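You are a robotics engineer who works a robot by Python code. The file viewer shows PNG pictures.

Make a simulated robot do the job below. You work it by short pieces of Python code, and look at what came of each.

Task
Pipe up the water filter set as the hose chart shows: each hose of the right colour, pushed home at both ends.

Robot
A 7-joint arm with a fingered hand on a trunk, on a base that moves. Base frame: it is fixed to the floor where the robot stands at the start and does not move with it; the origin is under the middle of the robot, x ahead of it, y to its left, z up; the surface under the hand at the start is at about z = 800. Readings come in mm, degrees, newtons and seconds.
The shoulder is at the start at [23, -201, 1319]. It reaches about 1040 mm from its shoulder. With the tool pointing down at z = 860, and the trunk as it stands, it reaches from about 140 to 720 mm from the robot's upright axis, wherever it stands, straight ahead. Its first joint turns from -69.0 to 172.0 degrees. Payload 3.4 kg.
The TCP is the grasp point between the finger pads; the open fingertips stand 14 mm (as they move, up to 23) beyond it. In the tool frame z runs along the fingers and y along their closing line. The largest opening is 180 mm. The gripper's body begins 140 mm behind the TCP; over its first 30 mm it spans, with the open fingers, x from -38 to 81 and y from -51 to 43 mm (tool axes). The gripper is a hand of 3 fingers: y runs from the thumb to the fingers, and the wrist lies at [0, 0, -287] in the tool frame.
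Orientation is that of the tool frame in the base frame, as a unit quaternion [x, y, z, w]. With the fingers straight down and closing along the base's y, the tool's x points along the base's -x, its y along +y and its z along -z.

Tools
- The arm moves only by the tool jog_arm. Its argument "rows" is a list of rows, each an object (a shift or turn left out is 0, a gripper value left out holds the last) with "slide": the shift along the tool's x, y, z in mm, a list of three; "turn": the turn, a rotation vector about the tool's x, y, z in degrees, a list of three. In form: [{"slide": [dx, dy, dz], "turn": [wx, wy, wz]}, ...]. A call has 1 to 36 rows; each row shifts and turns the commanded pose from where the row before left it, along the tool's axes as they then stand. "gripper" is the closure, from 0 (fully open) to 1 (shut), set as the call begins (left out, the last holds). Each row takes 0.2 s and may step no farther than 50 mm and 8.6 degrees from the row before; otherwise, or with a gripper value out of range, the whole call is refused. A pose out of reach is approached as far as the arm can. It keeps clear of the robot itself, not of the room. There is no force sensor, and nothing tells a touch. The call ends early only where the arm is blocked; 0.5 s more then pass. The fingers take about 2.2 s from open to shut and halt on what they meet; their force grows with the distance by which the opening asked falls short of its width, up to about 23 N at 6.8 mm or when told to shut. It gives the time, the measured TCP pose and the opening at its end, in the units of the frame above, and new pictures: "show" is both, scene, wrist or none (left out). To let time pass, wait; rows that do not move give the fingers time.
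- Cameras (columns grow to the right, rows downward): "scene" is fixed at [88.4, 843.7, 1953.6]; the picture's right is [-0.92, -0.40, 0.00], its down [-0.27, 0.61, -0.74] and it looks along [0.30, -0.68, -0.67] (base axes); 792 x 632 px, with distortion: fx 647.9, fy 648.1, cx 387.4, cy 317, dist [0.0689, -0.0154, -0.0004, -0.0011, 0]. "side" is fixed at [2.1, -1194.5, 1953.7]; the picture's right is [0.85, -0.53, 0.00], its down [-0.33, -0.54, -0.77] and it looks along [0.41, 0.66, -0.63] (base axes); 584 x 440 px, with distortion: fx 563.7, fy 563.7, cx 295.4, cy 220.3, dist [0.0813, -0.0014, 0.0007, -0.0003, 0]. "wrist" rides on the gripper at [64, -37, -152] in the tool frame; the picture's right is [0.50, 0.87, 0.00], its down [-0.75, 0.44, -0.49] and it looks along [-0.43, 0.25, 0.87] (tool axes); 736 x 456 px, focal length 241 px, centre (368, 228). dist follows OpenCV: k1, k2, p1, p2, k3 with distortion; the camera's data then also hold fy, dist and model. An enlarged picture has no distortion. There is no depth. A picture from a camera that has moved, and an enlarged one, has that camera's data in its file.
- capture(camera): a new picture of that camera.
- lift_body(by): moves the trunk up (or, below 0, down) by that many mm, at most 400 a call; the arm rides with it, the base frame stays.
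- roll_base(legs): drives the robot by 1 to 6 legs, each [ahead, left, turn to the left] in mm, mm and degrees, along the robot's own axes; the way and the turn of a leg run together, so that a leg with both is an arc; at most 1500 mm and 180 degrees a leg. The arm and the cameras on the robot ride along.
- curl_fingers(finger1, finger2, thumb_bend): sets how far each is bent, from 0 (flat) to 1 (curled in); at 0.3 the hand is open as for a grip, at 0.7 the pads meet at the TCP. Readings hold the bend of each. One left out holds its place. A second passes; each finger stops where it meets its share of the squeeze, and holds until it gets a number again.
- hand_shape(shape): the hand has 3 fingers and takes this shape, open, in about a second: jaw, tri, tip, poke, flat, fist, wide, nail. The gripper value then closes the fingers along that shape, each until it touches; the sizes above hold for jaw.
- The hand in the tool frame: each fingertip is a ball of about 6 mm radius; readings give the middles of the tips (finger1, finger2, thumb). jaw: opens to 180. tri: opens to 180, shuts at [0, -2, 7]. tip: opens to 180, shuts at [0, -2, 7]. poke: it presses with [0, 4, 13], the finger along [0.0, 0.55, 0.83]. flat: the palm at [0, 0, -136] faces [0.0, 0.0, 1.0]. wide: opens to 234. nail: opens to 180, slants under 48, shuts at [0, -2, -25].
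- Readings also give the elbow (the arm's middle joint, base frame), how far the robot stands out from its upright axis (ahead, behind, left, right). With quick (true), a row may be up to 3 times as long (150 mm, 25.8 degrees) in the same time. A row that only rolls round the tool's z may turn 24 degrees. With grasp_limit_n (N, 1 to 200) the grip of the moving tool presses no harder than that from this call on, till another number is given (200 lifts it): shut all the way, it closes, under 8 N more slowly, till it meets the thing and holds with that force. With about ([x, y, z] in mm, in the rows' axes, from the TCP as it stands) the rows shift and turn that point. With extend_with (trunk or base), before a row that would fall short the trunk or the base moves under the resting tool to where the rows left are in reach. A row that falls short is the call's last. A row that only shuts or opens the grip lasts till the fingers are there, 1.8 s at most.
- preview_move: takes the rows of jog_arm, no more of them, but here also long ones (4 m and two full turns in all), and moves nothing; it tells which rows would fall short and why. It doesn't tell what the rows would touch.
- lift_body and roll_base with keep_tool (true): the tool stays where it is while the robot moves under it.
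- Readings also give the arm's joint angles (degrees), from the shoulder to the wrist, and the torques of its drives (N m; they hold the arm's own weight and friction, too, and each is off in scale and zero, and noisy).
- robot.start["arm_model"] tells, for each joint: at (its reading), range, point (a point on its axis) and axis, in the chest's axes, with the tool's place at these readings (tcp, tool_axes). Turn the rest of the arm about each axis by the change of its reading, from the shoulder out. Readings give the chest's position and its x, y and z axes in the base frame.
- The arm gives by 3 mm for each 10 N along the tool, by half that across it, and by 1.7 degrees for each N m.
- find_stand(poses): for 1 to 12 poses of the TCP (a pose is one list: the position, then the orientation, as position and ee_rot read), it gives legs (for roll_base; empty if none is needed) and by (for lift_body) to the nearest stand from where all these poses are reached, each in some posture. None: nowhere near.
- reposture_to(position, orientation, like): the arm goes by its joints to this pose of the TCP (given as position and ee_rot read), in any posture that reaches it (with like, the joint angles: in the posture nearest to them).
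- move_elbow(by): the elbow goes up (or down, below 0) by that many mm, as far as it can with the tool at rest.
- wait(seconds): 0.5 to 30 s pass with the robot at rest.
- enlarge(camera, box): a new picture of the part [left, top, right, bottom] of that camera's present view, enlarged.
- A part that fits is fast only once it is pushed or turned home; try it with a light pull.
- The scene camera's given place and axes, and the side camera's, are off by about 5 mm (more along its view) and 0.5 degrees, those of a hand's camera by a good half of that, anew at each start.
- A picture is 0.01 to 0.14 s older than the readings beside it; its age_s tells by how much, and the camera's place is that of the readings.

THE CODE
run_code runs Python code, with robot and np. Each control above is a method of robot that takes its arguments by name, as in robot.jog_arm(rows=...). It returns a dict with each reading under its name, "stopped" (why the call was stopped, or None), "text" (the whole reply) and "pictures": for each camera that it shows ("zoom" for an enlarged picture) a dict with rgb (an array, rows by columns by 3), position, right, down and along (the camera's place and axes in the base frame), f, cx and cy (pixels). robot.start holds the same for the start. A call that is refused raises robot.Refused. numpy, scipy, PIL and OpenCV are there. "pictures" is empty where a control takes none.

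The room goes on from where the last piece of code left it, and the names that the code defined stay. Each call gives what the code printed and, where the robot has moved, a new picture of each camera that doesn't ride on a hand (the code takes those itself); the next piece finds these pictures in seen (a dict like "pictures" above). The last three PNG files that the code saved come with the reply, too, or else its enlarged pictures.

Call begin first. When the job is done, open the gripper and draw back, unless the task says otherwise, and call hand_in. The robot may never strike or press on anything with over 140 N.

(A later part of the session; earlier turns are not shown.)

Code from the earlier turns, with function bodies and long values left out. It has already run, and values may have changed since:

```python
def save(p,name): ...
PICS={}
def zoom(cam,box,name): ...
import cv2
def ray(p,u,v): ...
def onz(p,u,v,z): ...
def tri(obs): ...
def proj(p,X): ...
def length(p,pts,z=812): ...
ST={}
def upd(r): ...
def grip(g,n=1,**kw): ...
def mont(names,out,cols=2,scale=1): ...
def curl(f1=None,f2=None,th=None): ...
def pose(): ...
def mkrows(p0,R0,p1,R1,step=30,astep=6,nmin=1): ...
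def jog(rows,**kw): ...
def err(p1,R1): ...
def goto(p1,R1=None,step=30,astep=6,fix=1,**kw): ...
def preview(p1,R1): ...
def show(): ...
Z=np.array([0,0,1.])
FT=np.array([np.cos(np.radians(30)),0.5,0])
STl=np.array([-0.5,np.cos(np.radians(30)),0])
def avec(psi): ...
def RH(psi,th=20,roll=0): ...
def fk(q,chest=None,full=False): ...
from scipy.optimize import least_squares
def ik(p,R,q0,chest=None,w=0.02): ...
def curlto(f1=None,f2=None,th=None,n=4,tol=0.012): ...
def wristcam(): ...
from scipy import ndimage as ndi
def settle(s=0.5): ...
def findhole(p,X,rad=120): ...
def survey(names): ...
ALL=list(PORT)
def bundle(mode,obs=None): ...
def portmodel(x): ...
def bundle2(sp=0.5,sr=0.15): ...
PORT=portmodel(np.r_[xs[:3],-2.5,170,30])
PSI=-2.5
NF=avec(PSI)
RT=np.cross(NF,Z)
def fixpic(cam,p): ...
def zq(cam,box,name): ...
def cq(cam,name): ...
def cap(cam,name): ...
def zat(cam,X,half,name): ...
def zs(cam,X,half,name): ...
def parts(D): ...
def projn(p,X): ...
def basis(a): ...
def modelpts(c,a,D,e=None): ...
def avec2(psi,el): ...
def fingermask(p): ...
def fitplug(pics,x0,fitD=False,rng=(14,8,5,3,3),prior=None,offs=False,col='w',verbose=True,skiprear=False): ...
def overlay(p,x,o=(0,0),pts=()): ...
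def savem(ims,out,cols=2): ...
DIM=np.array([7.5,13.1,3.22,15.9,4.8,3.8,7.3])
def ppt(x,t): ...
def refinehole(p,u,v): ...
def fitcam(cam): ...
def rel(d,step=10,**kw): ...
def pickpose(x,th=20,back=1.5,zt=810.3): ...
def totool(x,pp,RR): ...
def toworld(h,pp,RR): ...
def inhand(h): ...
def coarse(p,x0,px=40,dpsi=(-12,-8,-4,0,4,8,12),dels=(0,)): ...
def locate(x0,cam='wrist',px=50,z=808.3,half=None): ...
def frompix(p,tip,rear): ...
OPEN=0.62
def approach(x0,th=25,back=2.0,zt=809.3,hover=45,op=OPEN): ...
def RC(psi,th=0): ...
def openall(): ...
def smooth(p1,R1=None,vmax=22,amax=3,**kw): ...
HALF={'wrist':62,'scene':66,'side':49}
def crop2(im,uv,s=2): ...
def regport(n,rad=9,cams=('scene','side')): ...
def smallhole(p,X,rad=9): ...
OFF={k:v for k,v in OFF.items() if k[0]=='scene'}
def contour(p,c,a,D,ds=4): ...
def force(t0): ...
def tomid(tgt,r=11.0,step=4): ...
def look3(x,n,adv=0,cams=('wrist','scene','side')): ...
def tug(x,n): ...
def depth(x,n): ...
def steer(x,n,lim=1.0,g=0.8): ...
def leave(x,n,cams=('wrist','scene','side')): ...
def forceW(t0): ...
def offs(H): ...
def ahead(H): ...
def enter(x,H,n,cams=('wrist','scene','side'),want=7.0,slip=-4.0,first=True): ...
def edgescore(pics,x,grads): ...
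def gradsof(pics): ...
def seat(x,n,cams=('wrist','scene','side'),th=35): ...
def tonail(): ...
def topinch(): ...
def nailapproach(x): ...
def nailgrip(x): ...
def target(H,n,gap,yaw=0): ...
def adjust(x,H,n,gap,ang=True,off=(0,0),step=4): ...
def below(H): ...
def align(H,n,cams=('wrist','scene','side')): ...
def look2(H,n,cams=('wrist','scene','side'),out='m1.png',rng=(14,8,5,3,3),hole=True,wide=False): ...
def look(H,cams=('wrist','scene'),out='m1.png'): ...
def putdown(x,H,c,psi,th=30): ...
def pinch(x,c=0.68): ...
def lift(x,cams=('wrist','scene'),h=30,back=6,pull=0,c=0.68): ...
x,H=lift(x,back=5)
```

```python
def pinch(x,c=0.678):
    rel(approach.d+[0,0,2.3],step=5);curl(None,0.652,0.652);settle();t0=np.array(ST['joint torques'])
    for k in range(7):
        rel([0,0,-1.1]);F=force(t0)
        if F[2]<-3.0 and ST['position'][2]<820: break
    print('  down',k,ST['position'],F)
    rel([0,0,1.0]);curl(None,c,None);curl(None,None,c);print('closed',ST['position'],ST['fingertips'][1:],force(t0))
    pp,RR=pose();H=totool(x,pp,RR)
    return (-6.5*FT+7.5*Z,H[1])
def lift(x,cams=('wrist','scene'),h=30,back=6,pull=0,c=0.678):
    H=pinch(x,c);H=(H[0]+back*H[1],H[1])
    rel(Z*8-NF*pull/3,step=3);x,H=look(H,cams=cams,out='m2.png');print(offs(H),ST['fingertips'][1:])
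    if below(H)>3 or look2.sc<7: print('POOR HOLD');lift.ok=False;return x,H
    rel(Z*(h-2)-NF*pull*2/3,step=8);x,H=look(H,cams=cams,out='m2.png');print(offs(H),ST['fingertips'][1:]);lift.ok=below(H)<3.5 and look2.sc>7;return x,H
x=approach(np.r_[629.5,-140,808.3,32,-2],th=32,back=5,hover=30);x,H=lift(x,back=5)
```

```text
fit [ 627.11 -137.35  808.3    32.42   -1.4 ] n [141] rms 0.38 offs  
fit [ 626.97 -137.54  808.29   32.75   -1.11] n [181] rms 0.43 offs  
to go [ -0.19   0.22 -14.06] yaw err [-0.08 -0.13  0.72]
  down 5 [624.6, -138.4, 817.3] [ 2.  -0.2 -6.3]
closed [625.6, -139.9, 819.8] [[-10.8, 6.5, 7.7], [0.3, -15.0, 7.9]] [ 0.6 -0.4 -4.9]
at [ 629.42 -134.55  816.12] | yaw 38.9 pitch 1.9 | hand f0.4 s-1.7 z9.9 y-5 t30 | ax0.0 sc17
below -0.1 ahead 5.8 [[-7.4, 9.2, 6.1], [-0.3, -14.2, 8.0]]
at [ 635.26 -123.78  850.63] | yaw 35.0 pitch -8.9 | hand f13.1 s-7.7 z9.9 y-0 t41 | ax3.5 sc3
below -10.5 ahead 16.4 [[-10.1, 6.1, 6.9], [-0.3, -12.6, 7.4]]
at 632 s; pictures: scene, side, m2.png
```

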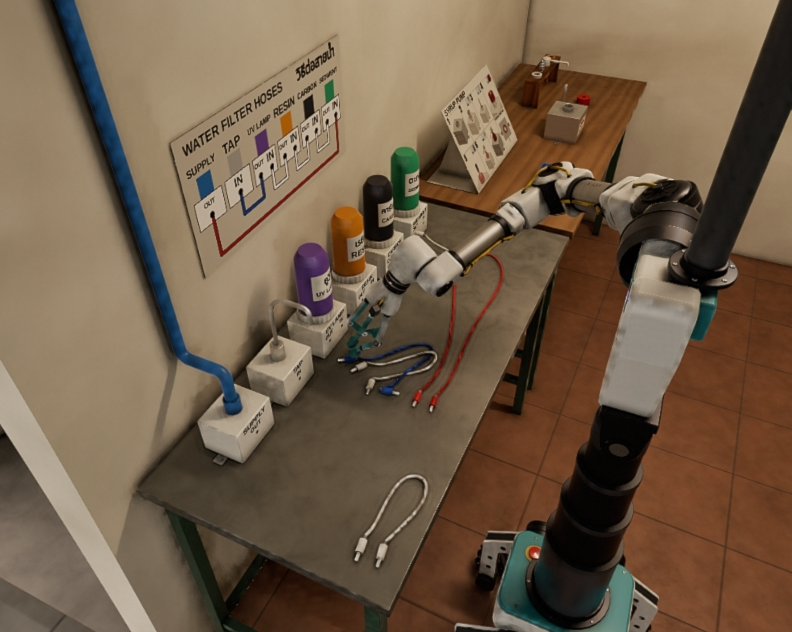

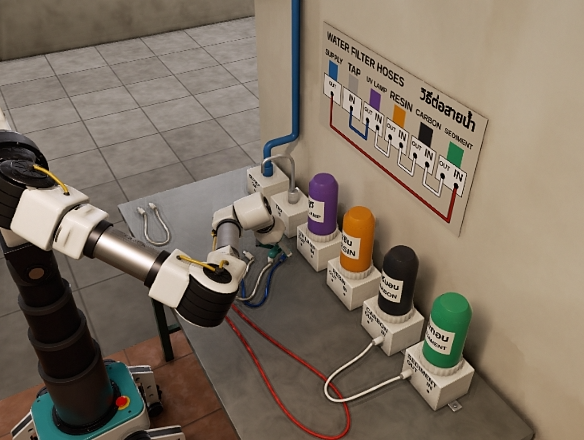

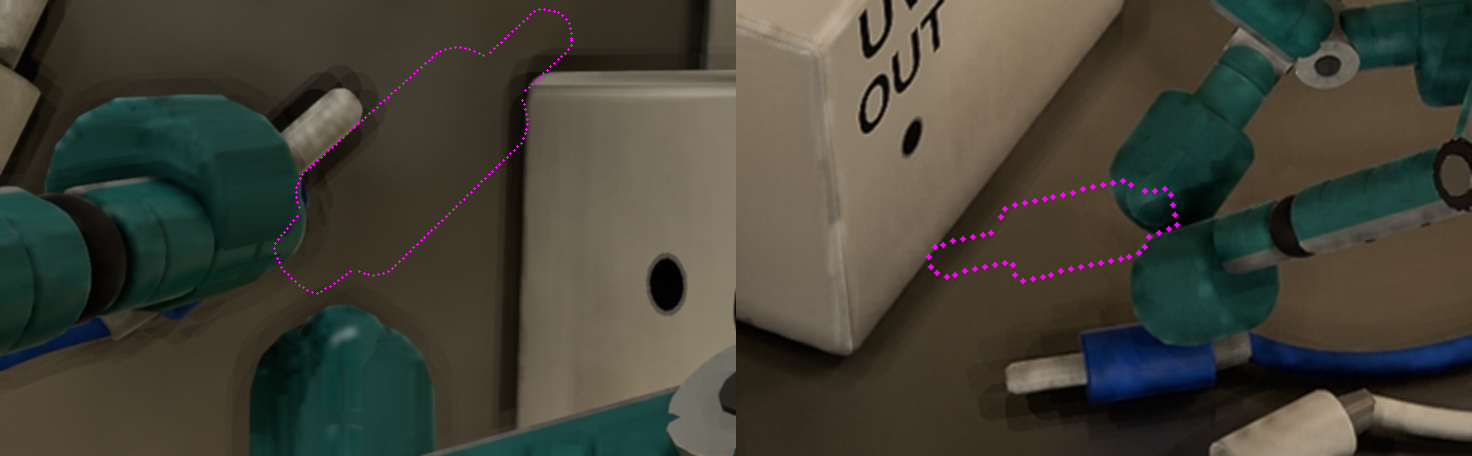

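```python
def pinch(x,c=0.693):
    rel(approach.d+[0,0,2.3],step=5);curl(None,0.657,0.657);settle();t0=np.array(ST['joint torques'])
    for k in range(8):
        rel([0,0,-1.0]);F=force(t0)
        if F[2]<-3.0 and ST['position'][2]<820.5: break
    print('  down',k,ST['position'],F)
    rel([0,0,min(2.5,-F[2]/3+0.3)]);curl(None,c,c);print('closed',ST['position'],ST['fingertips'][1:],force(t0))
    pp,RR=pose();H=totool(x,pp,RR)
    return (-5*FT+8.5*Z+1.5*STl,H[1])
def lift(x,cams=('wrist','scene'),h=32,back=6,pull=0,c=0.693):
    H=pinch(x,c);H=(H[0]+back*H[1],H[1]);lift.ok=False
    for d in(6,10,h-16):
        rel(Z*d-NF*pull*d/h,step=4);x,H=look(H,cams=cams,out='m2.png');print(offs(H),ST['fingertips'][1:])
        if below(H)>3.5 or look2.sc<7: print('POOR HOLD');return x,H
    lift.ok=True;return x,H
x=approach(np.r_[627,-137,808.3,32,-2],th=30,back=4,hover=30);x,H=lift(x,back=4)
```

```text
fit [ 625.56 -134.24  808.3    34.69   -1.09] n [150] rms 0.37 offs  
fit [ 625.37 -134.24  808.29   34.62   -1.32] n [182] rms 0.39 offs  
to go [ -0.18   0.17 -13.74] yaw err [0.44 0.06 0.01]
  down 5 [624.2, -133.9, 818.8] [ 3.7 -0.8 -8. ]
closed [627.8, -133.8, 819.8] [[-12.2, 7.5, 9.1], [0.0, -10.2, 5.8]] [-0.6 -0.4 -3.2]
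at [ 624.11 -135.18  811.27] | yaw 20.9 pitch -7.9 | hand f-7.9 s0.6 z11.0 y20 t37 | ax0.0 sc14
below 2.5 ahead 3.1 [[-16.8, 2.7, 9.6], [-0.4, -9.9, 4.7]]
at [ 620.9  -142.03  828.16] | yaw 16.5 pitch -35.5 | hand f-10.4 s4.0 z0.8 y38 t62 | ax-0.5 sc4
below -4.7 ahead -3.9 [[-21.7, -4.8, 9.9], [-0.3, -3.7, 2.9]]
POOR HOLD
at 647 s; pictures: scene, side, m2.png
```

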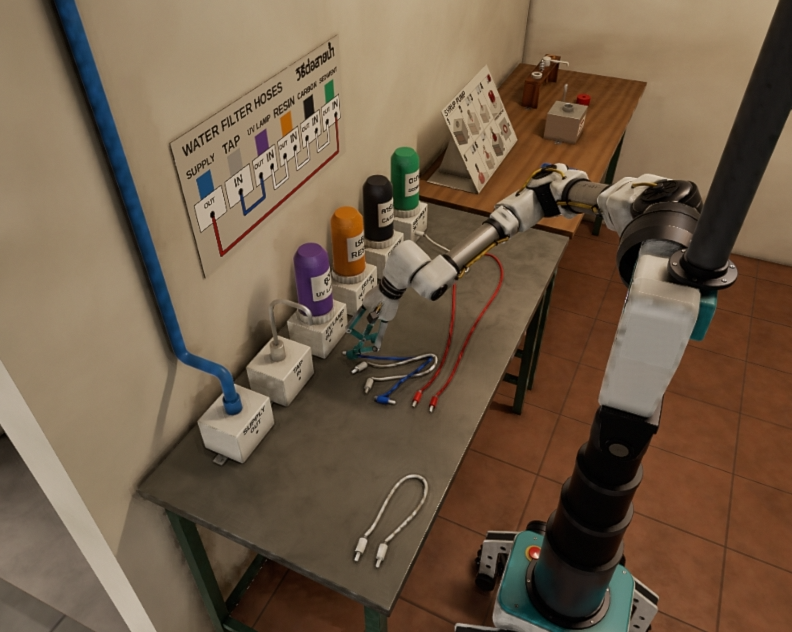

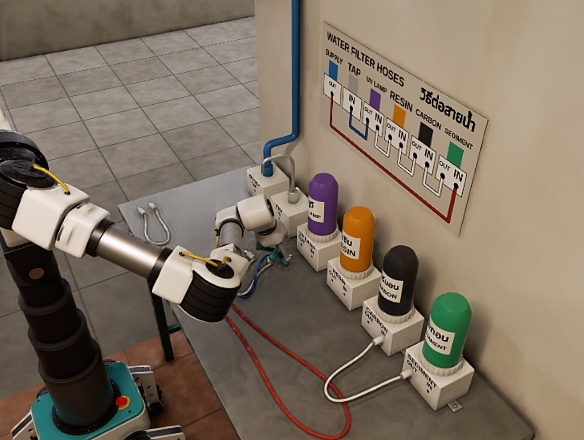

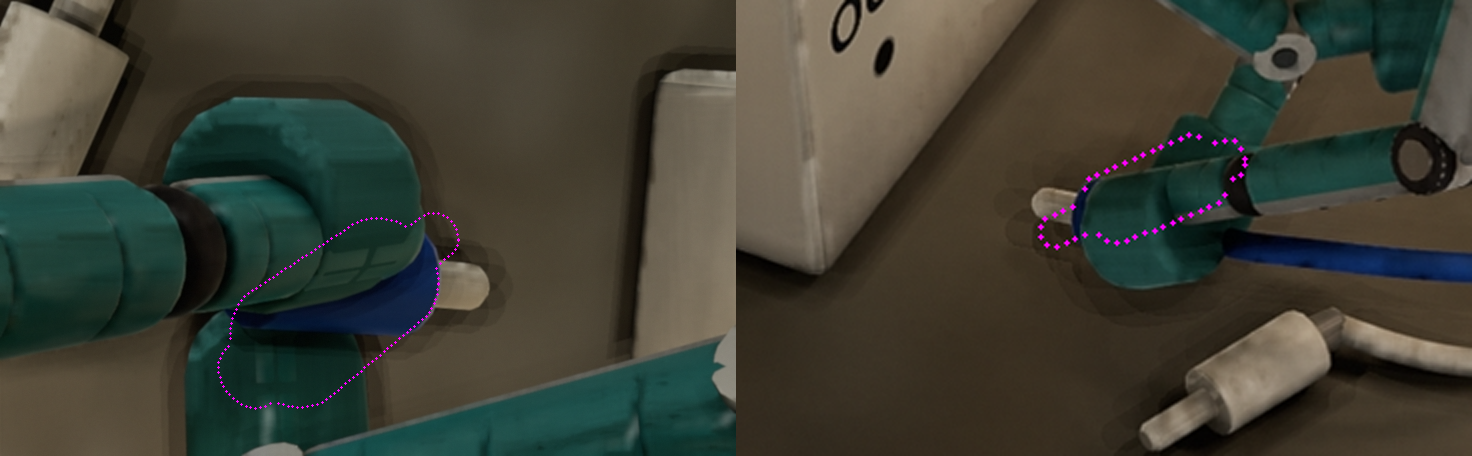

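```python
print(ST['position']);rel(-Z*9,step=4);curl(None,OPEN,OPEN);print(ST['fingertips']);rel(Z*55-NF*20,step=12);settle();print(ST['fingertips'])
zs('scene',[560,-150,808],80,'p2');zs('wrist',[560,-150,808],150,'p1')
```

```text
[625.6, -134.3, 834.5]
[[-37.1, -22.2, -69.9], [-23.0, -7.4, 9.0], [-0.1, -38.0, 6.6]]
[[-37.1, -22.2, -69.9], [-20.6, 12.2, 6.7], [0.1, -24.8, 7.4]]
at 655 s; pictures: scene, side, p2.png, p1.png
```

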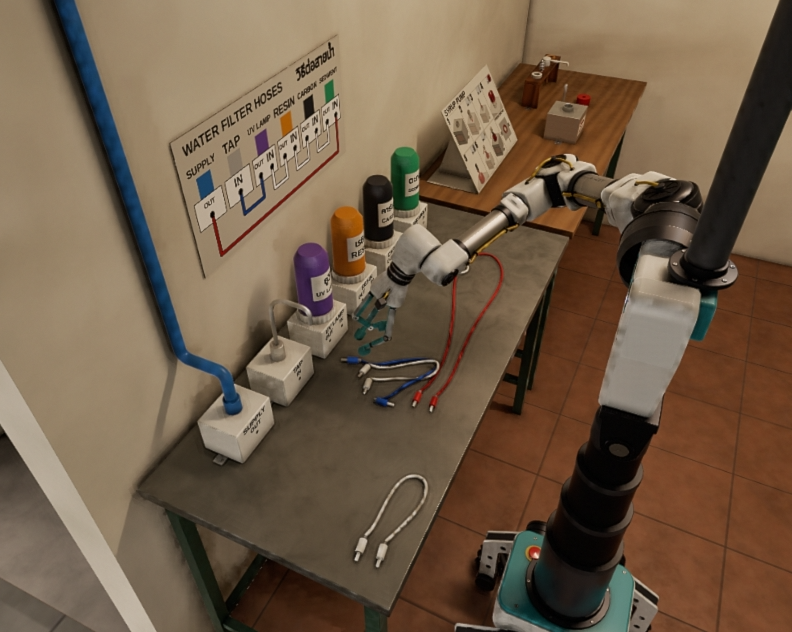

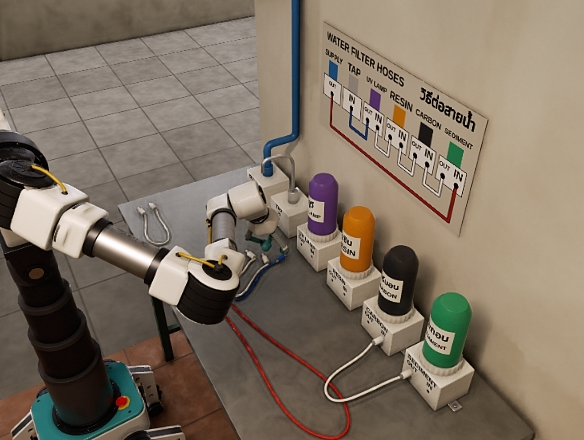

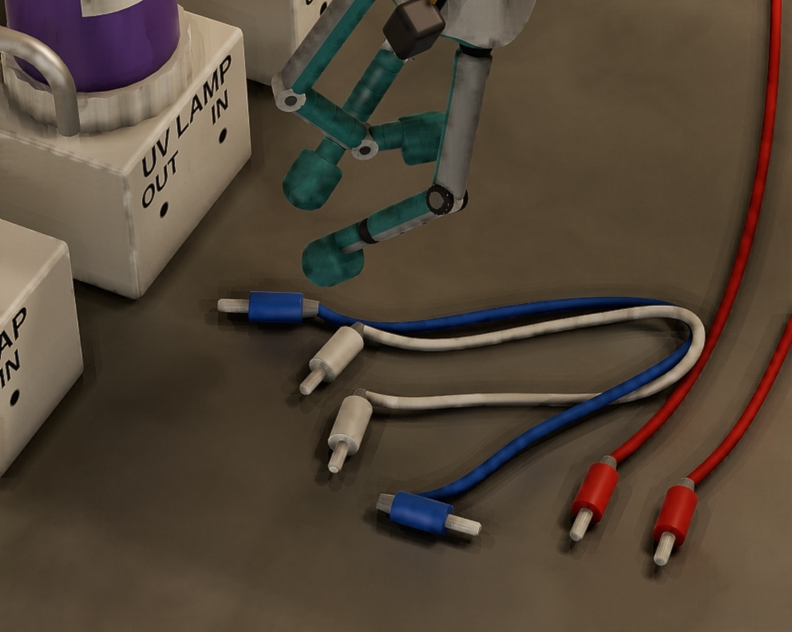

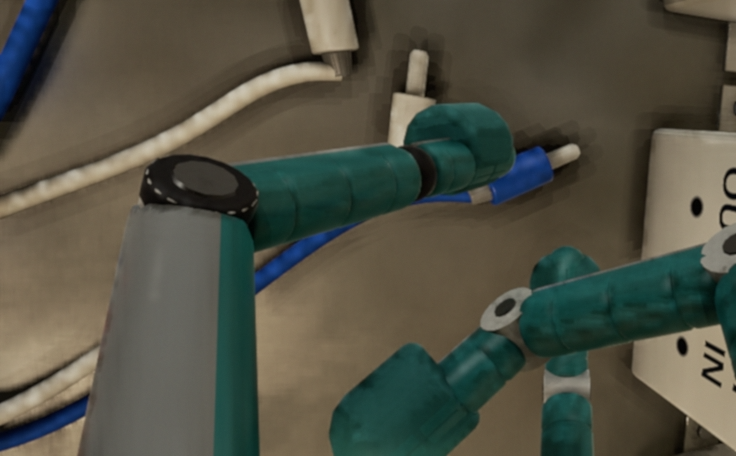

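```python
def pinch(x,c=0.6735):
    rel(approach.d+[0,0,3.0],step=5);curl(None,0.65,0.65);settle();t0=np.array(ST['joint torques'])
    p=zat('wrist',x[:3],62,'t');dz=pickpose(x,approach.th,0,809.3)[0][2]+0.4-p['tp'][2];rel([0,0,dz])
    curl(None,c,c);print('closed',round(dz,1),ST['position'],ST['fingertips'][1:],force(t0))
    for k in range(3):
        rel([0,0,-1.2]);F=force(t0)
        if F[2]<-4.5: break
    print('  down',k,ST['position'],F,ST['fingertips'][1:])
    pp,RR=pose();H=totool(x,pp,RR)
    return (-6.5*FT+7.8*Z,H[1])
_approach=approach
def approach(x0,th=25,**kw):
    approach.th=th;x=_approach(x0,th=th,**kw);return x
def lift(x,cams=('wrist','scene'),h=33,back=5,pull=0,c=0.6735):
    H=pinch(x,c);H=(H[0]+back*H[1],H[1]);lift.ok=False
    for d in(8,h-8):
        rel(Z*d-NF*pull*d/h,step=4);x,H=look(H,cams=cams,out='m2.png');print(offs(H),ST['fingertips'][1:])
        if below(H)>3.5 or look2.sc<7: print('POOR HOLD');return x,H
    lift.ok=True;return x,H
x=frompix(PICS['p2'],(220,305),(318,308));print(x)
x=approach(x,th=27,back=5,hover=30);x,H=lift(x,back=5)
```

```text
[ 616.01 -132.78  808.3    18.96   -2.  ]
fit [ 616.99 -133.73  808.32   19.85   -1.21] n [170] rms 0.44 offs  
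fit [ 617.17 -133.02  808.33   19.92   -1.14] n [192] rms 0.4 offs  
to go [ -0.98   0.65 -15.21] yaw err [ 0.26 -0.07  0.38]
closed -2.1 [616.4, -133.7, 820.2] [[-10.9, 7.1, 6.9], [-0.2, -13.6, 6.5]] [-0.7  0.1  0.8]
  down 2 [615.7, -132.8, 817.8] [-0.4 -0.7 -4.3] [[-12.4, 7.0, 6.8], [-0.1, -14.4, 7.2]]
at [ 619.88 -130.74  814.59] | yaw 27.9 pitch -0.5 | hand f-0.6 s-1.3 z10.3 y-7 t27 | ax0.0 sc19
below -0.3 ahead 5.4 [[-9.9, 8.0, 7.9], [0.4, -13.4, 8.3]]
at [ 619.29 -130.44  839.51] | yaw 28.5 pitch 3.2 | hand f-0.4 s-1.1 z11.0 y-7 t24 | ax0.0 sc18
below 0.6 ahead 5.9 [[-9.9, 8.0, 7.9], [0.4, -13.4, 8.3]]
at 668 s; pictures: scene, side, m2.png
```

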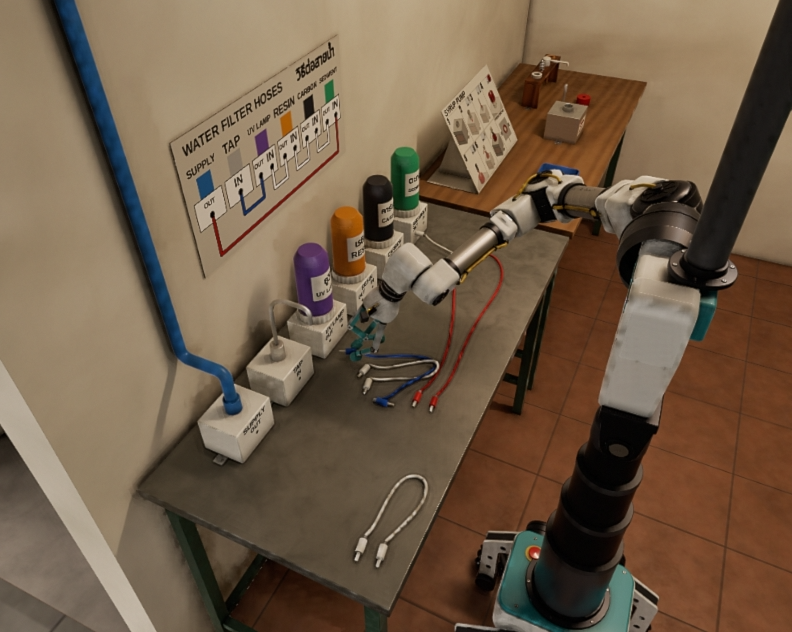

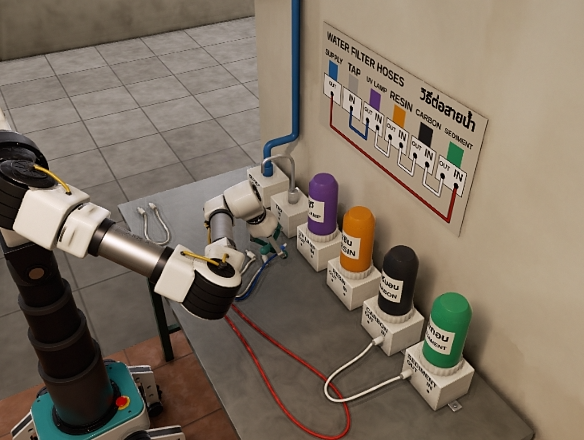

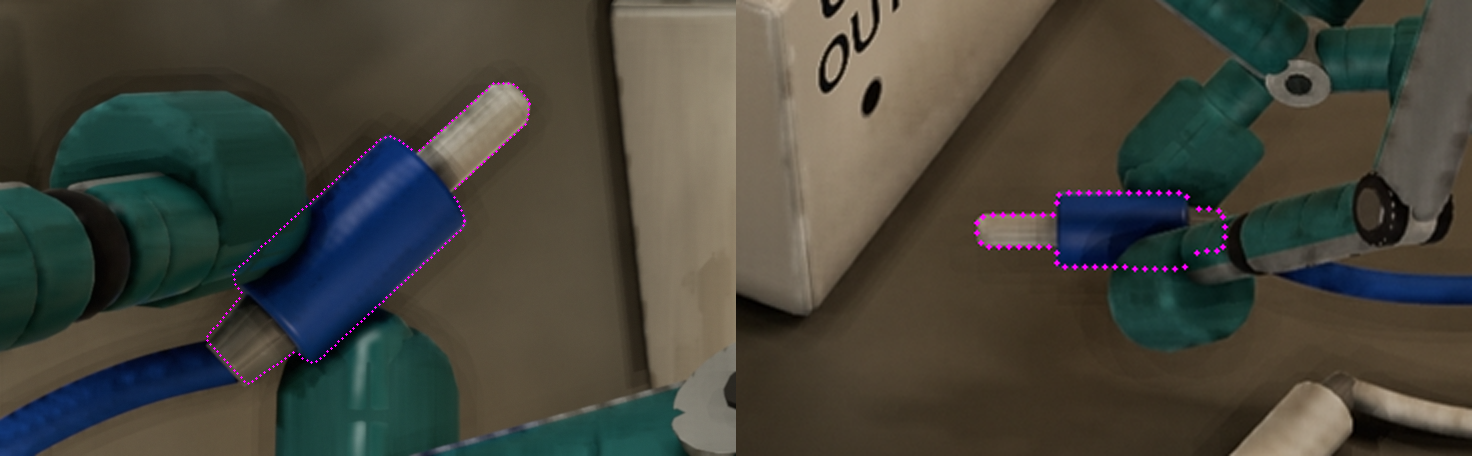

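```python
x,H=align(H,'uvo');show()
```

```text
in -15.1 right -1.3 up 1.0 | yaw 3.5 pitch 3.0 | hand f-0.2 s-0.7 z11.7 y-11 t22 | ax0.0 sc21 hole
in -5.8 right -0.4 up -0.6 | yaw 0.2 pitch 2.5 | hand f-0.2 s-0.8 z11.6 y-11 t22 | ax0.0 sc20 hole
below 1.1 ahead 5.7
pos [644.2, -142.0, 849.0] q [57.6, 36.2, -83.6, 102.7, 36.1, -79.1, 143.1] base [-0.6, 3.3, 0.2] elbow [302.2, -404.2, 1139.6] bend [1.0, 0.67, 0.68]
at 673 s; pictures: scene, side, m1.png
```

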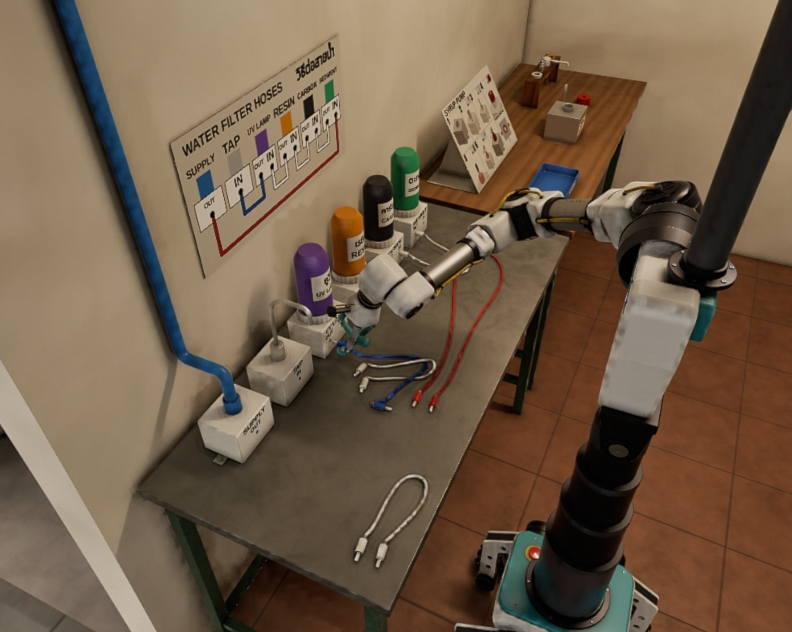

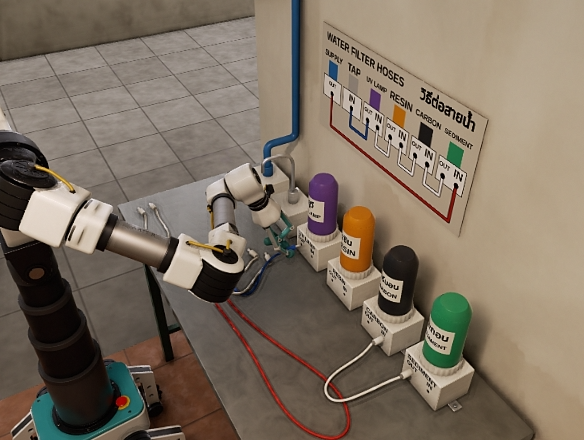

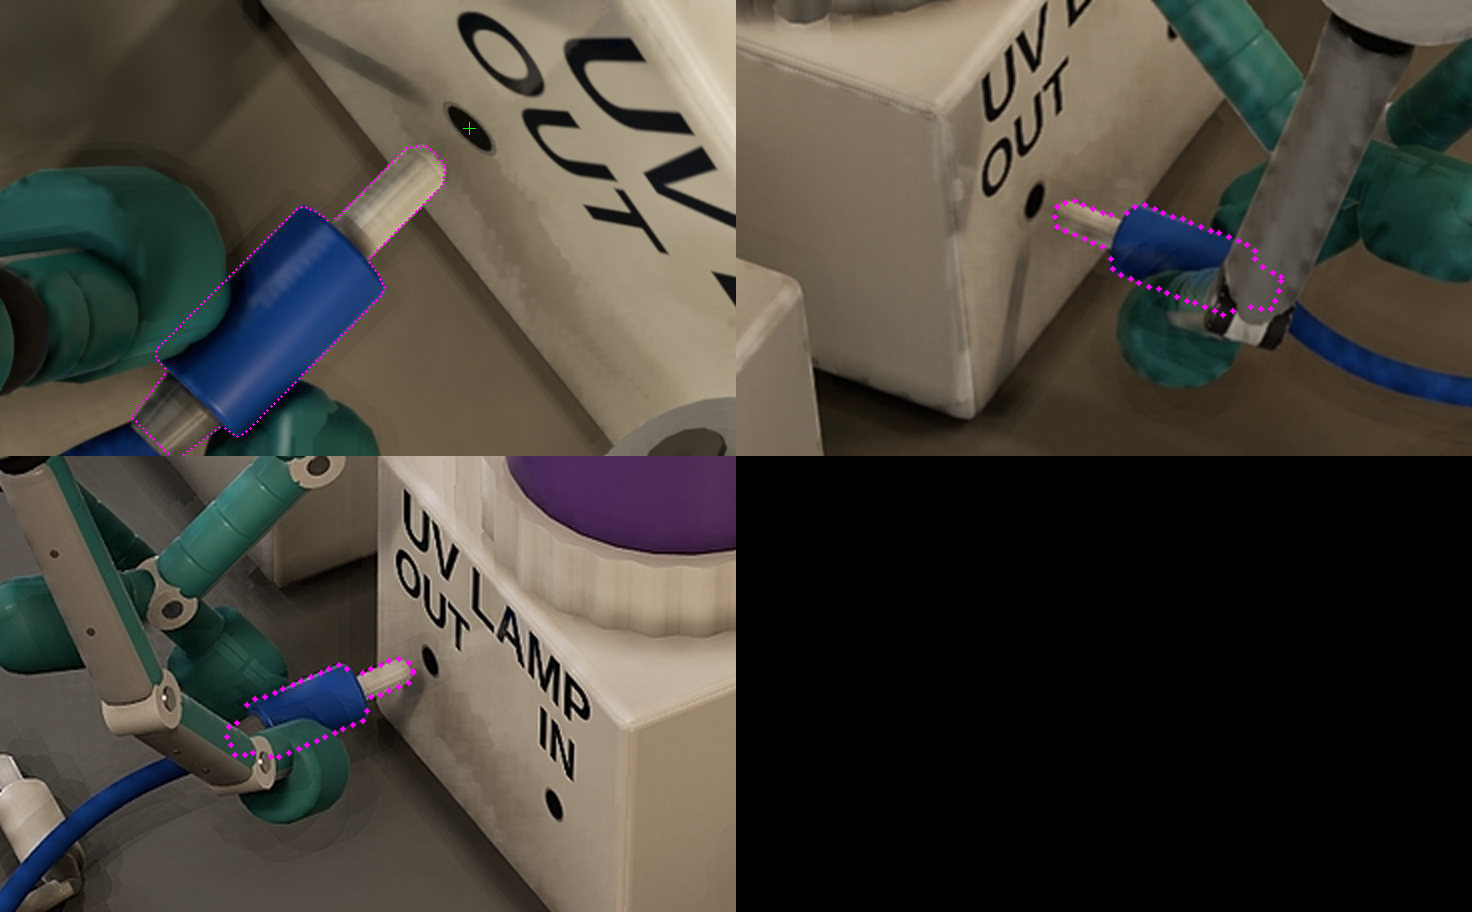

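```python
def enter(x,H,n,cams=('wrist','scene','side'),want=6.5,slip=-2.0,first=True):
    if first:
        enter.t0=np.array(ST['joint torques'])
        adjust(x,H,n,-3,ang=False,step=2);x,H=look2(H,n,cams=cams,out=None,hole=False);print('  F',force(enter.t0),offs(H))
        t=ppt(x,29)-PORT[n]
        if depth(x,n)<1.0 or abs(x[4])>12 or abs(x[3]-PSI)>9 or np.hypot(t@RT,t[2])>2.5: print('NOT ENTERED');savem(look2.ims,'m1.png');return x,H,False
    for k in range(9):
        c=steer(x,n,2.0);rel(NF*(2.5 if np.linalg.norm(c)<1.4 else 0.8)+c,step=1.5);x,H=look2(H,n,cams=cams,out=None,hole=False);F=force(enter.t0);print('  F',F,offs(H))
        if depth(x,n)>want or abs(x[4])>12 or abs(x[3]-PSI)>9 or ahead(H)<slip or below(H)>4 or look2.sc<7: break
    savem(look2.ims,'m1.png');return x,H,depth(x,n)>5.0 and abs(x[4])<7 and look2.sc>7
def finish(x,H,n,cams=('wrist','scene','side'),th=35):
    x,H,ok=enter(x,H,n,cams)
    if ok:
        print('-- seat');x,ok=seat(x,n,cams,th)
        if ok: print('-- leave');x=leave(x,n,cams)
    print('DONE' if ok else 'NOT DONE');return x,H,ok
x,H,ok=finish(x,H,'uvo')
if ok: zs('scene',[560,-150,808],85,'p2')
```

```text
in 2.4 right 0.4 up 0.0 | yaw 0.2 pitch 2.6 | hand f-0.3 s-0.9 z11.9 y-11 t22 | ax0.0 sc17
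  F [-0.5  0.   1.2] below 1.5 ahead 5.8
in 4.5 right 0.5 up -0.8 | yaw -1.7 pitch 0.5 | hand f-0.8 s-0.3 z12.3 y-9 t24 | ax-0.5 sc18
  F [ 1.  -0.4  1. ] below 1.8 ahead 5.5
in 5.7 right 1.1 up -1.9 | yaw -3.5 pitch -3.7 | hand f-1.5 s-0.7 z11.8 y-7 t28 | ax-1.5 sc17
  F [1.9 0.1 2.5] below 1.5 ahead 5.3
in 6.5 right 0.2 up -0.5 | yaw -1.7 pitch -1.9 | hand f-2.7 s-0.8 z11.2 y-9 t26 | ax-0.5 sc19
  F [ 4.2 -0.1  1.6] below 1.7 ahead 3.9
-- seat
in 6.0 right 1.0 up -2.2 | yaw -0.3 pitch 2.5 | hand f-6.2 s0.7 z14.6 y-10 t22 | ax0.0 sc16
in 6.3 right 0.3 up -0.9 | yaw 1.6 pitch 2.2 | hand f12.9 s-0.8 z17.9 y-2 t33 | ax0.0 sc19
in 6.5 right 0.4 up -1.3 | yaw 3.6 pitch -2.3 | hand f13.4 s1.3 z16.6 y-5 t37 | ax0.0 sc18
  F [ 3.1  0.6 -0.3] below -4.3 ahead 20.1 [[-10.0, 1.9, 9.3], [0.4, -6.8, 6.4]]
in 15.1 right -0.1 up -1.2 | yaw -1.3 pitch 1.6 | hand f16.3 s0.4 z21.7 y1 t34 | ax9.0 sc11
  F [ 0.3  0.3 -0.7] below 2.3 ahead 23.8 [[-5.1, 10.0, 5.6], [0.1, -10.9, 7.8]]
in 14.8 right -6.4 up -0.8 | yaw 10.1 pitch 2.0 | hand f19.0 s-0.2 z22.3 y-12 t32 | ax1.5 sc8
  F [4.9 1.5 0.5] below -0.1 ahead 28.6 [[-11.0, 1.9, 7.9], [-0.1, -3.8, 6.2]]
in 5.4 right -9.1 up 3.3 | yaw 22.1 pitch 14.8 | hand f11.3 s2.8 z21.2 y-22 t18 | ax-7.0 sc12
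  F [6.7 2.1 0.9] below 8.9 ahead 18.6 [[-11.0, 1.9, 7.9], [-0.1, -3.8, 6.2]]
in 27.8 right -16.8 up 8.9 | yaw 22.1 pitch 16.3 | hand f35.4 s-7.4 z35.6 y-22 t16 | ax6.0 sc13
-- leave
in 26.1 right -15.6 up 4.1 | yaw 21.0 pitch 7.9 | hand f11.1 s-5.9 z18.6 y-23 t25 | ax0.5 sc9
  pull [-0.5  0.3  0.6]
in 27.7 right -12.6 up 0.4 | yaw 12.9 pitch 1.6 | hand f20.0 s-5.0 z92.1 y-16 t32 | ax0.5 sc12
DONE
at 697 s; pictures: scene, side, m2.png, m1.png, p2.png
```

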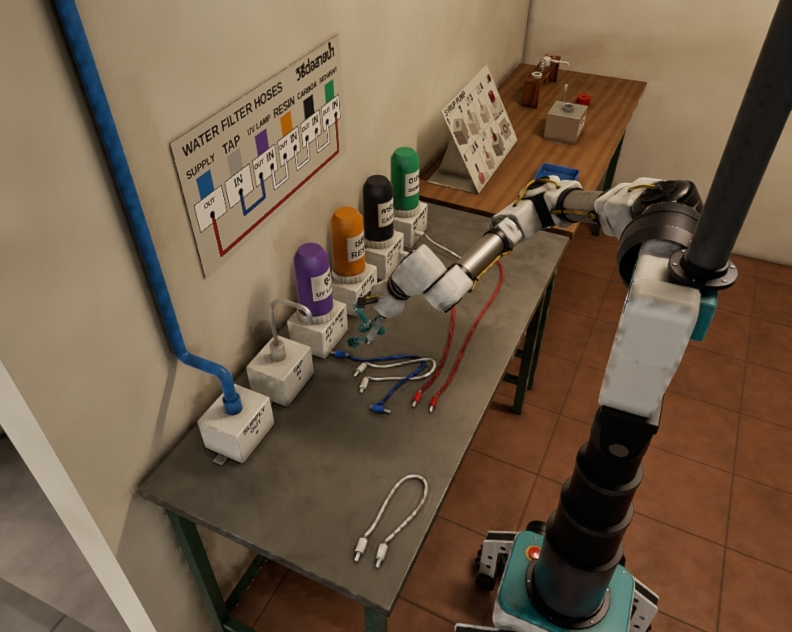

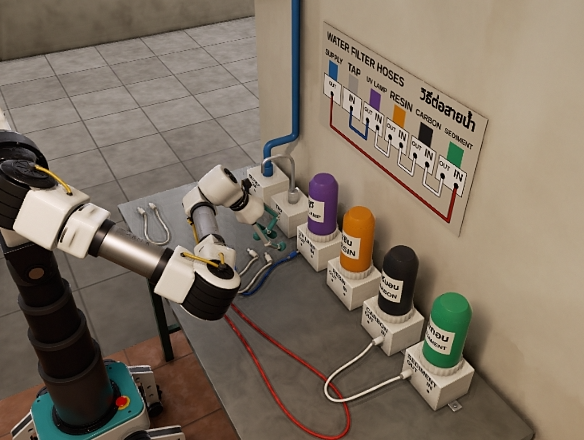

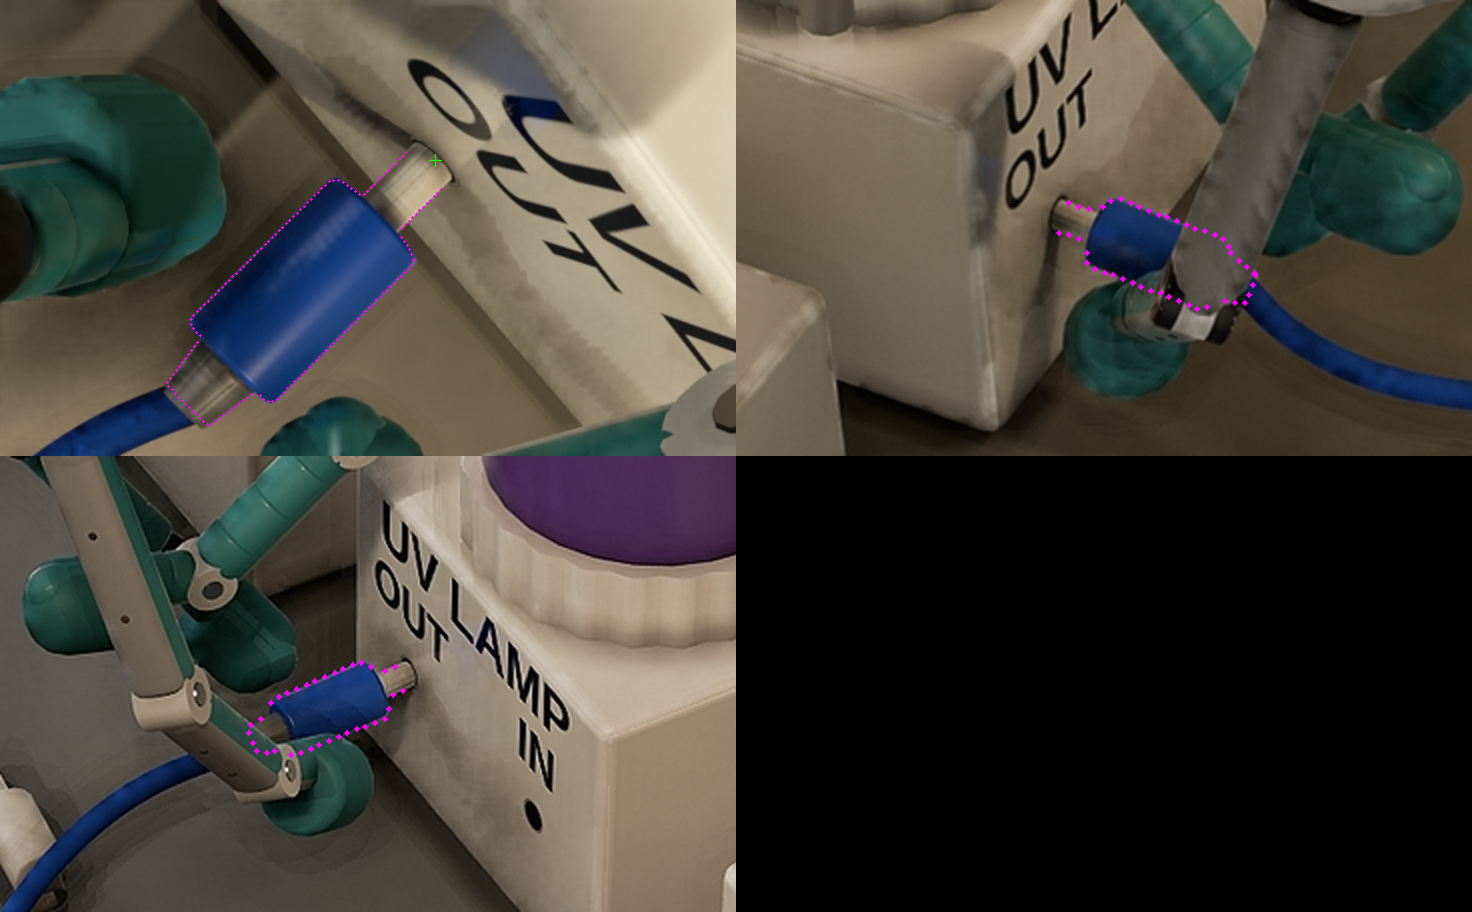

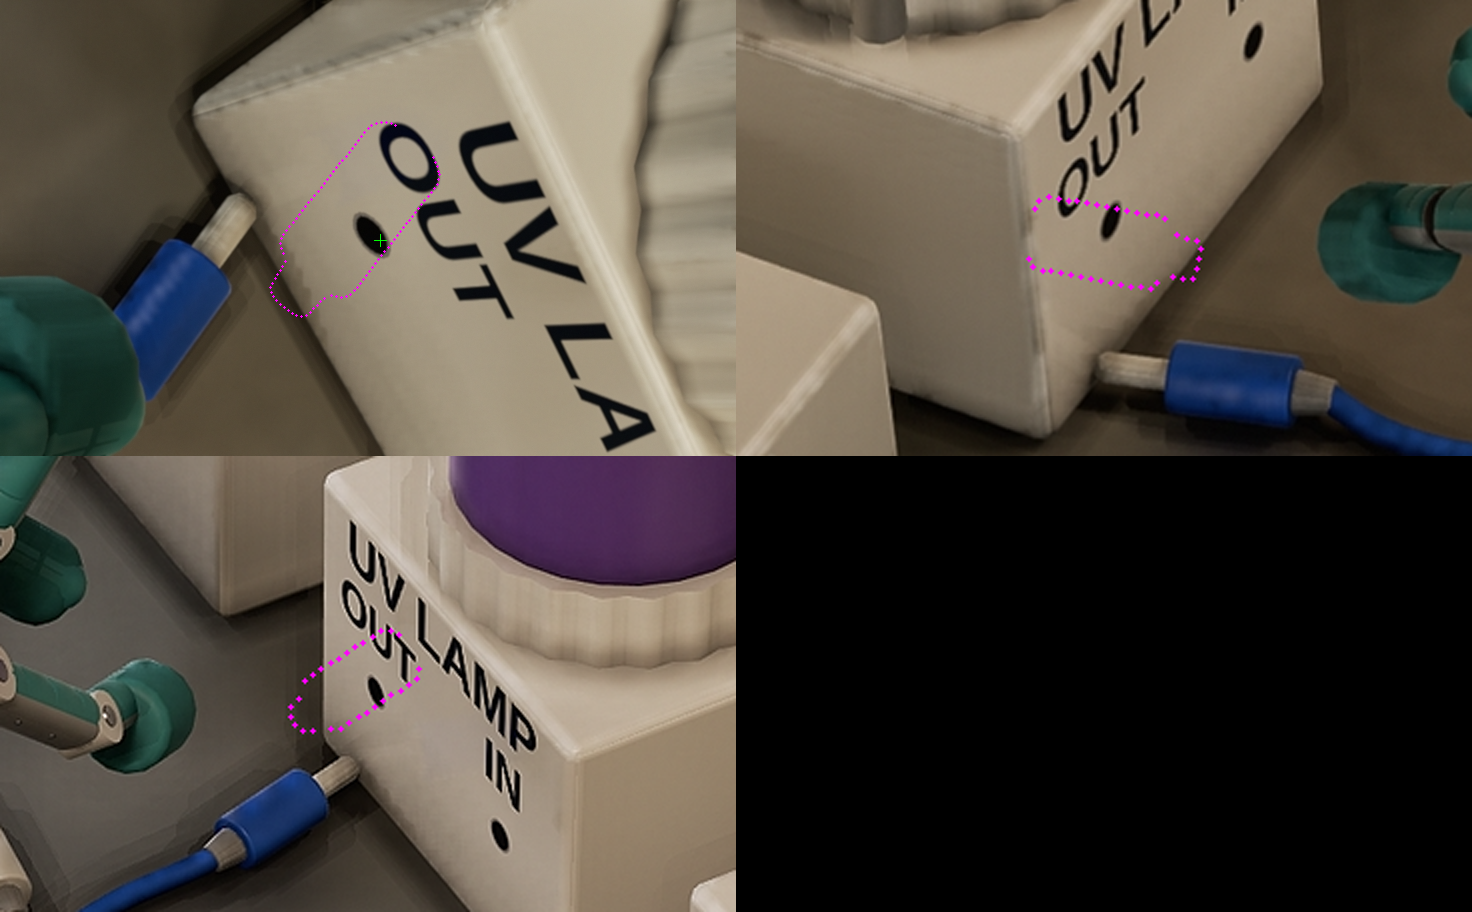

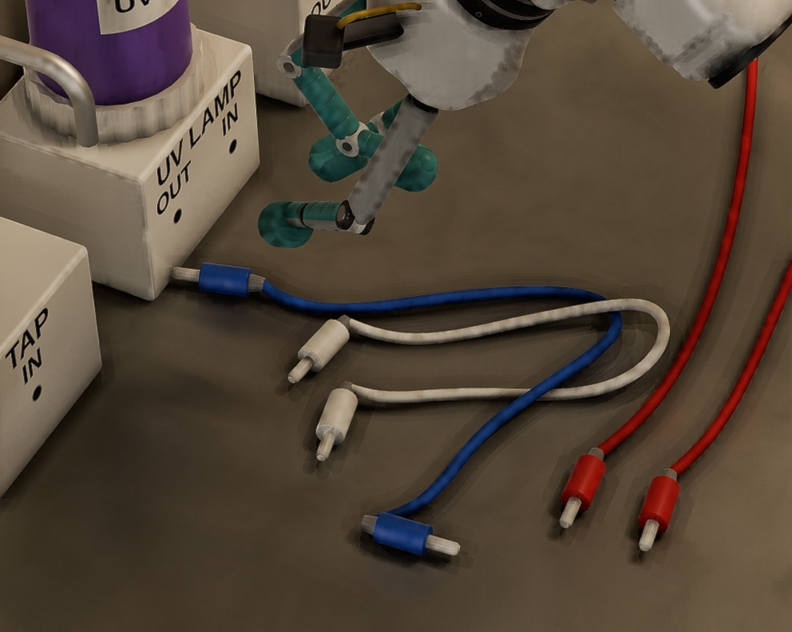

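```python
import inspect
def fitplug(pics,x0,rng=(14,8,5,3,3),prior=None,offs=False,verbose=True,skiprear=False,osig=None):
    x=np.array(x0,float)[:5];D=DIM;o=np.zeros(2*len(pics));osig=osig or [0.25 if offs else 0.001]*len(pics)
    ims=[(cv2.GaussianBlur(p['rgb'].astype(np.float32),(0,0),0.8),fingermask(p)) for p in pics]
    for R_ in rng:
        data=[]
        for ip,(p,(im,fm)) in enumerate(zip(pics,ims)):
            ppm=p['f']/np.linalg.norm(x[:3]-p['position']);C=contour(p,x[:3],avec2(x[3],x[4]),D,ds=max(2,0.5*ppm));q=C[:,4:6]+o[2*ip:2*ip+2];n=C[:,6:8]
            Rr=max(2,R_*ppm/7);ts=np.arange(-Rr-1,Rr+1.01,0.5);S=q[:,None]+n[:,None]*ts[None,:,None]
            Hh,W=fm.shape;ok=((S[...,0]>1)&(S[...,0]<W-2)&(S[...,1]>1)&(S[...,1]<Hh-2)).all(1)
            v=np.stack([ndi.map_coordinates(im[...,k],[S[...,1],S[...,0]],order=1) for k in range(3)],-1)
            gm=np.linalg.norm(v[:,:-4]-v[:,4:],axis=2);tt=ts[2:-2];gm=gm*np.exp(-0.5*(tt/(Rr*1.2))**2);b=gm.argmax(1);st=gm.max(1);e=q+n*tt[b][:,None]
            ei=np.clip(e.round().astype(int),0,[W-1,Hh-1]);qi=np.clip((q-2*n).round().astype(int),0,[W-1,Hh-1])
            ok&=(st>14)&~fm[ei[:,1],ei[:,0]]&~fm[qi[:,1],qi[:,0]]&(b>0)&(b<len(tt)-1)
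            if skiprear: ok&=C[:,0]!=2
            w=np.minimum(st/50,1)*np.where(C[:,0]==2,0.5,1);data.append((C[ok],e[ok],w[ok]))
        def res(y):
            oo=y[5:];mp=modelpts(y[:3],avec2(y[3],y[4]),D);out=[]
            for ip,(p,(C,e,w)) in enumerate(zip(pics,data)):
                uv=[projn(p,m) for m in mp];st_=np.cumsum([0]+[len(u) for u in uv]);U=np.concatenate(uv);k=C[:,0].astype(int)
                q=U[st_[k]+C[:,1].astype(int)]*(1-C[:,3:4])+U[st_[k]+C[:,2].astype(int)]*C[:,3:4]+oo[2*ip:2*ip+2]
                out.append(w*((q-e)*C[:,6:8]).sum(1)/0.8);out.append(oo[2*ip:2*ip+2]/(p['f']/np.linalg.norm(y[:3]-p['position']))/osig[ip])
            if prior is not None: out.append(prior(y[:5]))
            return np.concatenate(out)
        s=least_squares(res,np.r_[x,o],loss='soft_l1');x=s.x[:5];o=s.x[5:]
    if verbose: print('fit',x,'n',[len(d[0]) for d in data],'rms',round(float(np.sqrt((s.fun**2).mean())),2))
    fitplug.o=o;fitplug.n=[len(d[0]) for d in data];return x
def look2(H,n,cams=('wrist','scene','side'),out='m1.png',rng=(14,8,5,3,3),hole=True,wide=False,inport=False):
    pp,RR=pose();x0=toworld(H,pp,RR);cen=(x0[:3]+PORT[n])/2 if n else ppt(x0,4);pics=[];look2.hole=False
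    wide=wide or rng[0]>20 or n is None
    for c in cams:
        p=dict(zat(c,cen,HALF[c],'l_'+c))
        if c=='wrist':
            b=findhole(p,PORT[n],40) if n else None;look2.hole=b is not None
            if b is not None:
                d=b[1]-proj(p,PORT[n]);dep=(PORT[n]-p['position'])@p['along'];sh=-(d[0]*p['right']+d[1]*p['down'])*dep/p['f']
                if hole: p['position']=p['position']+sh;p['tp']=p['tp']+sh
        else:
            m=n or min(ALL,key=lambda k:abs(PORT[k][1]-cen[1]))
            if (c,m) in OFF: p['cx']+=OFF[c,m][0]*p['f'];p['cy']+=OFF[c,m][1]*p['f']
        pics.append(p)
    tp,tR=pics[0]['tp'],pics[0]['tR'];x0=toworld(H,tp,tR);gr=gradsof(pics)
    if wide:
        p=pics[0];uv,psi,el,sc=coarse(p,x0,70,dpsi=(-12,-8,-4,0,4,8,12));o,d=ray(p,*uv);x0=np.r_[o+d*np.linalg.norm(x0[:3]-o),psi,el];rng=(10,6,4)
    x=fitplug(pics[:1],x0,rng=rng[:3],skiprear=True,verbose=False,prior=lambda y:np.r_[((y[:3]-x0[:3])@pics[0]['along'])/0.15,(y[4]-x0[4])/1.5])
    ts=np.arange(-7,7.1,0.5);a=avec2(x[3],x[4]);sc=np.array([edgescore(pics,np.r_[x[:3]+a*t,x[3:]],gr) for t in ts]);tb=ts[sc.argmax()];x[:3]+=a*tb
    def pr(y):
        a=avec2(y[3],y[4]);m=y[:3]+a*((PORT[n]+NF*2-y[:3])@NF)/(a@NF)-PORT[n];return np.array([m@RT,m[2]])/0.25
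    osig=[0.15 if look2.hole and hole else 0.9]+[0.15 if n else 0.5]*(len(cams)-1) if len(cams)>1 or inport else None
    x=fitplug(pics,x,rng=(14,9,6,4,3) if wide else(12,8,5,3),skiprear=True,osig=osig,verbose=False,prior=pr if inport else None);oo=fitplug.o.copy()
    p=pics[0];sh=-(oo[0]*p['right']+oo[1]*p['down'])*((x[:3]-p['position'])@p['along'])/p['f'];p['position']=p['position']+sh;p['tp']=tp=tp+sh;oo[:2]=0
    look2.sc=edgescore(pics,x,gr);look2.n=fitplug.n;ims=[]
    for i,p in enumerate(pics):
        im=overlay(p,x,oo[2*i:2*i+2],[PORT[n]] if i==0 and n else [])
        ims.append(im if i==0 else crop2(im,proj(p,cen)))
    if out: savem(ims,out)
    look2.ims=ims;look2.pics=pics;H=totool(x,tp,tR);t=ppt(x,29)-(PORT[n] if n else 0);h=inhand(H)
    look2.lost=look2.n[0]<55 or look2.sc<6.5 or (inport and(look2.hole or np.linalg.norm(sh)>3.5 or not 1<t@NF<18))
    print(('in %.1f right %.1f up %.1f'%(t@NF,t@RT,t[2]) if n else 'at %s'%x[:3])+' | yaw %.1f pitch %.1f | hand f%.1f s%.1f z%.1f y%.0f t%.0f | ax%.1f sc%.0f n%d%s%s'%(x[3]-PSI,x[4],h['f'],h['s'],h['z'],h['yaw'],h['tilt'],tb,look2.sc,look2.n[0],' hole' if look2.hole else '',' LOST?' if look2.lost else ''));return x,H
def look3(x,n,adv=0,cams=('wrist','scene','side')):
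    pp,RR=pose();xx=x.copy();xx[:3]+=NF*adv;return look2(totool(xx,pp,RR),n,cams=cams,out=None,hole=False,inport=True)
def handto(H,t,r,step=4):
    pp,RR=pose();return rel(RR@(H[0]+H[1]*t-(-r/2*FT+7*Z)),step=step)
def seat(x,n,cams=('wrist','scene','side'),th=35,c=0.682):
    curl(None,0.63,0.63);settle();x,H=look3(x,n,cams=cams);savem(look2.ims,'m2.png')
    if look2.lost or depth(x,n)<4 or abs(x[4])>10: print('LOOSE');return x,False
    R=RH(PSI,th);tgt=ppt(x,-20);goto(tgt-R@(-5.5*FT+7*Z),R,step=5,astep=3,fix=0);settle();x,H=look3(x,n,cams=cams);handto(H,-20,11)
    curl(None,c,c);settle();t0=np.array(ST['joint torques']);x,H=look3(x,n,cams=cams);print('  ',offs(H),ST['fingertips'][1:]);ok=False
    for k in range(18):
        if look2.lost: break
        cc=steer(x,n,1.0,0.6);rel(NF*2.5+cc,step=1.5);x,H=look3(x,n,1.0,cams=cams);F=force(t0);print('  F',F,offs(H),ST['fingertips'][1:])
        ok=depth(x,n)>15.2 and not look2.lost
        if ok or F[0]>28 or ahead(H)<10 or abs(x[4])>8 or abs(below(H))>3.5: break
    if ok and F[0]<17: rel(NF*2,step=1);F=force(t0);print('  last F',F)
    savem(look2.ims,'m1.png');rel(-NF*float(np.clip(F[0]*0.65,2,11)),step=3);curl(None,0.63,0.63);x,H=look3(x,n,cams=cams);seat.H=H;return x,depth(x,n)>15.2 and not look2.lost
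def tug(x,n,cams=('wrist','scene','side')):
    x,H=look3(x,n,cams=cams);handto(H,-5,13.5);curl(None,0.674,0.674);t1=np.array(ST['joint torques'])
    rel(-NF*4,step=2);F=force(t1);x,H=look3(x,n,cams=cams);print('  pull',F);rel(NF*3,step=2);curl(None,0.62,0.62);return x
def leave(x,n,cams=('wrist','scene','side')):
    x=tug(x,n,cams);rel(-NF*12+Z*30,step=8);rel(-NF*40+Z*25,step=15);settle();x,H=look3(x,n,cams=cams);savem(look2.ims,'m1.png');return x
x=frompix(PICS['p2'],(173,273),(264,285));print(x)
x=approach(x,th=27,back=5,hover=35);x,H=lift(x,back=5,pull=14)
if lift.ok: x,H=align(H,'uvo')
```

```text
[ 653.23 -138.96  808.3    11.09   -2.  ]
fit [ 653.95 -140.15  808.32   12.16   -1.32] n [155] rms 0.51
fit [ 654.35 -140.71  808.38   12.27   -0.77] n [183] rms 0.46
to go [ -0.12   0.98 -13.05] yaw err [-0.13 -0.    0.04]
closed -3.2 [655.0, -139.5, 817.6] [[-11.1, 7.1, 6.4], [0.4, -13.5, 7.0]] [ 0.4 -0.3 -0. ]
  down 2 [653.9, -139.9, 818.3] [ 0.2  0.9 -4.5] [[-12.5, 8.4, 6.8], [0.4, -12.3, 7.9]]
at [ 654.74 -141.45  812.03] | yaw 13.8 pitch 1.6 | hand f-1.7 s1.6 z10.9 y1 t25 | ax0.0 sc16 n139
below 1.4 ahead 4.8 [[-11.3, 9.4, 6.6], [0.3, -12.1, 8.5]]
at [ 644.58 -141.13  837.41] | yaw 13.6 pitch 4.4 | hand f-1.8 s1.9 z11.5 y1 t23 | ax0.0 sc13 n150
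below 1.4 ahead 5.1 [[-11.9, 9.0, 6.7], [-0.5, -11.3, 9.8]]
in -16.5 right -1.4 up 1.7 | yaw 1.4 pitch 4.4 | hand f-1.7 s1.7 z11.1 y-0 t21 | ax0.0 sc26 n155 hole
in -6.9 right 0.2 up 0.4 | yaw 0.2 pitch 4.0 | hand f-1.7 s1.5 z10.7 y-0 t21 | ax0.0 sc23 n155 hole
below 0.6 ahead 4.8
at 713 s; pictures: scene, side, m2.png, m1.png
```

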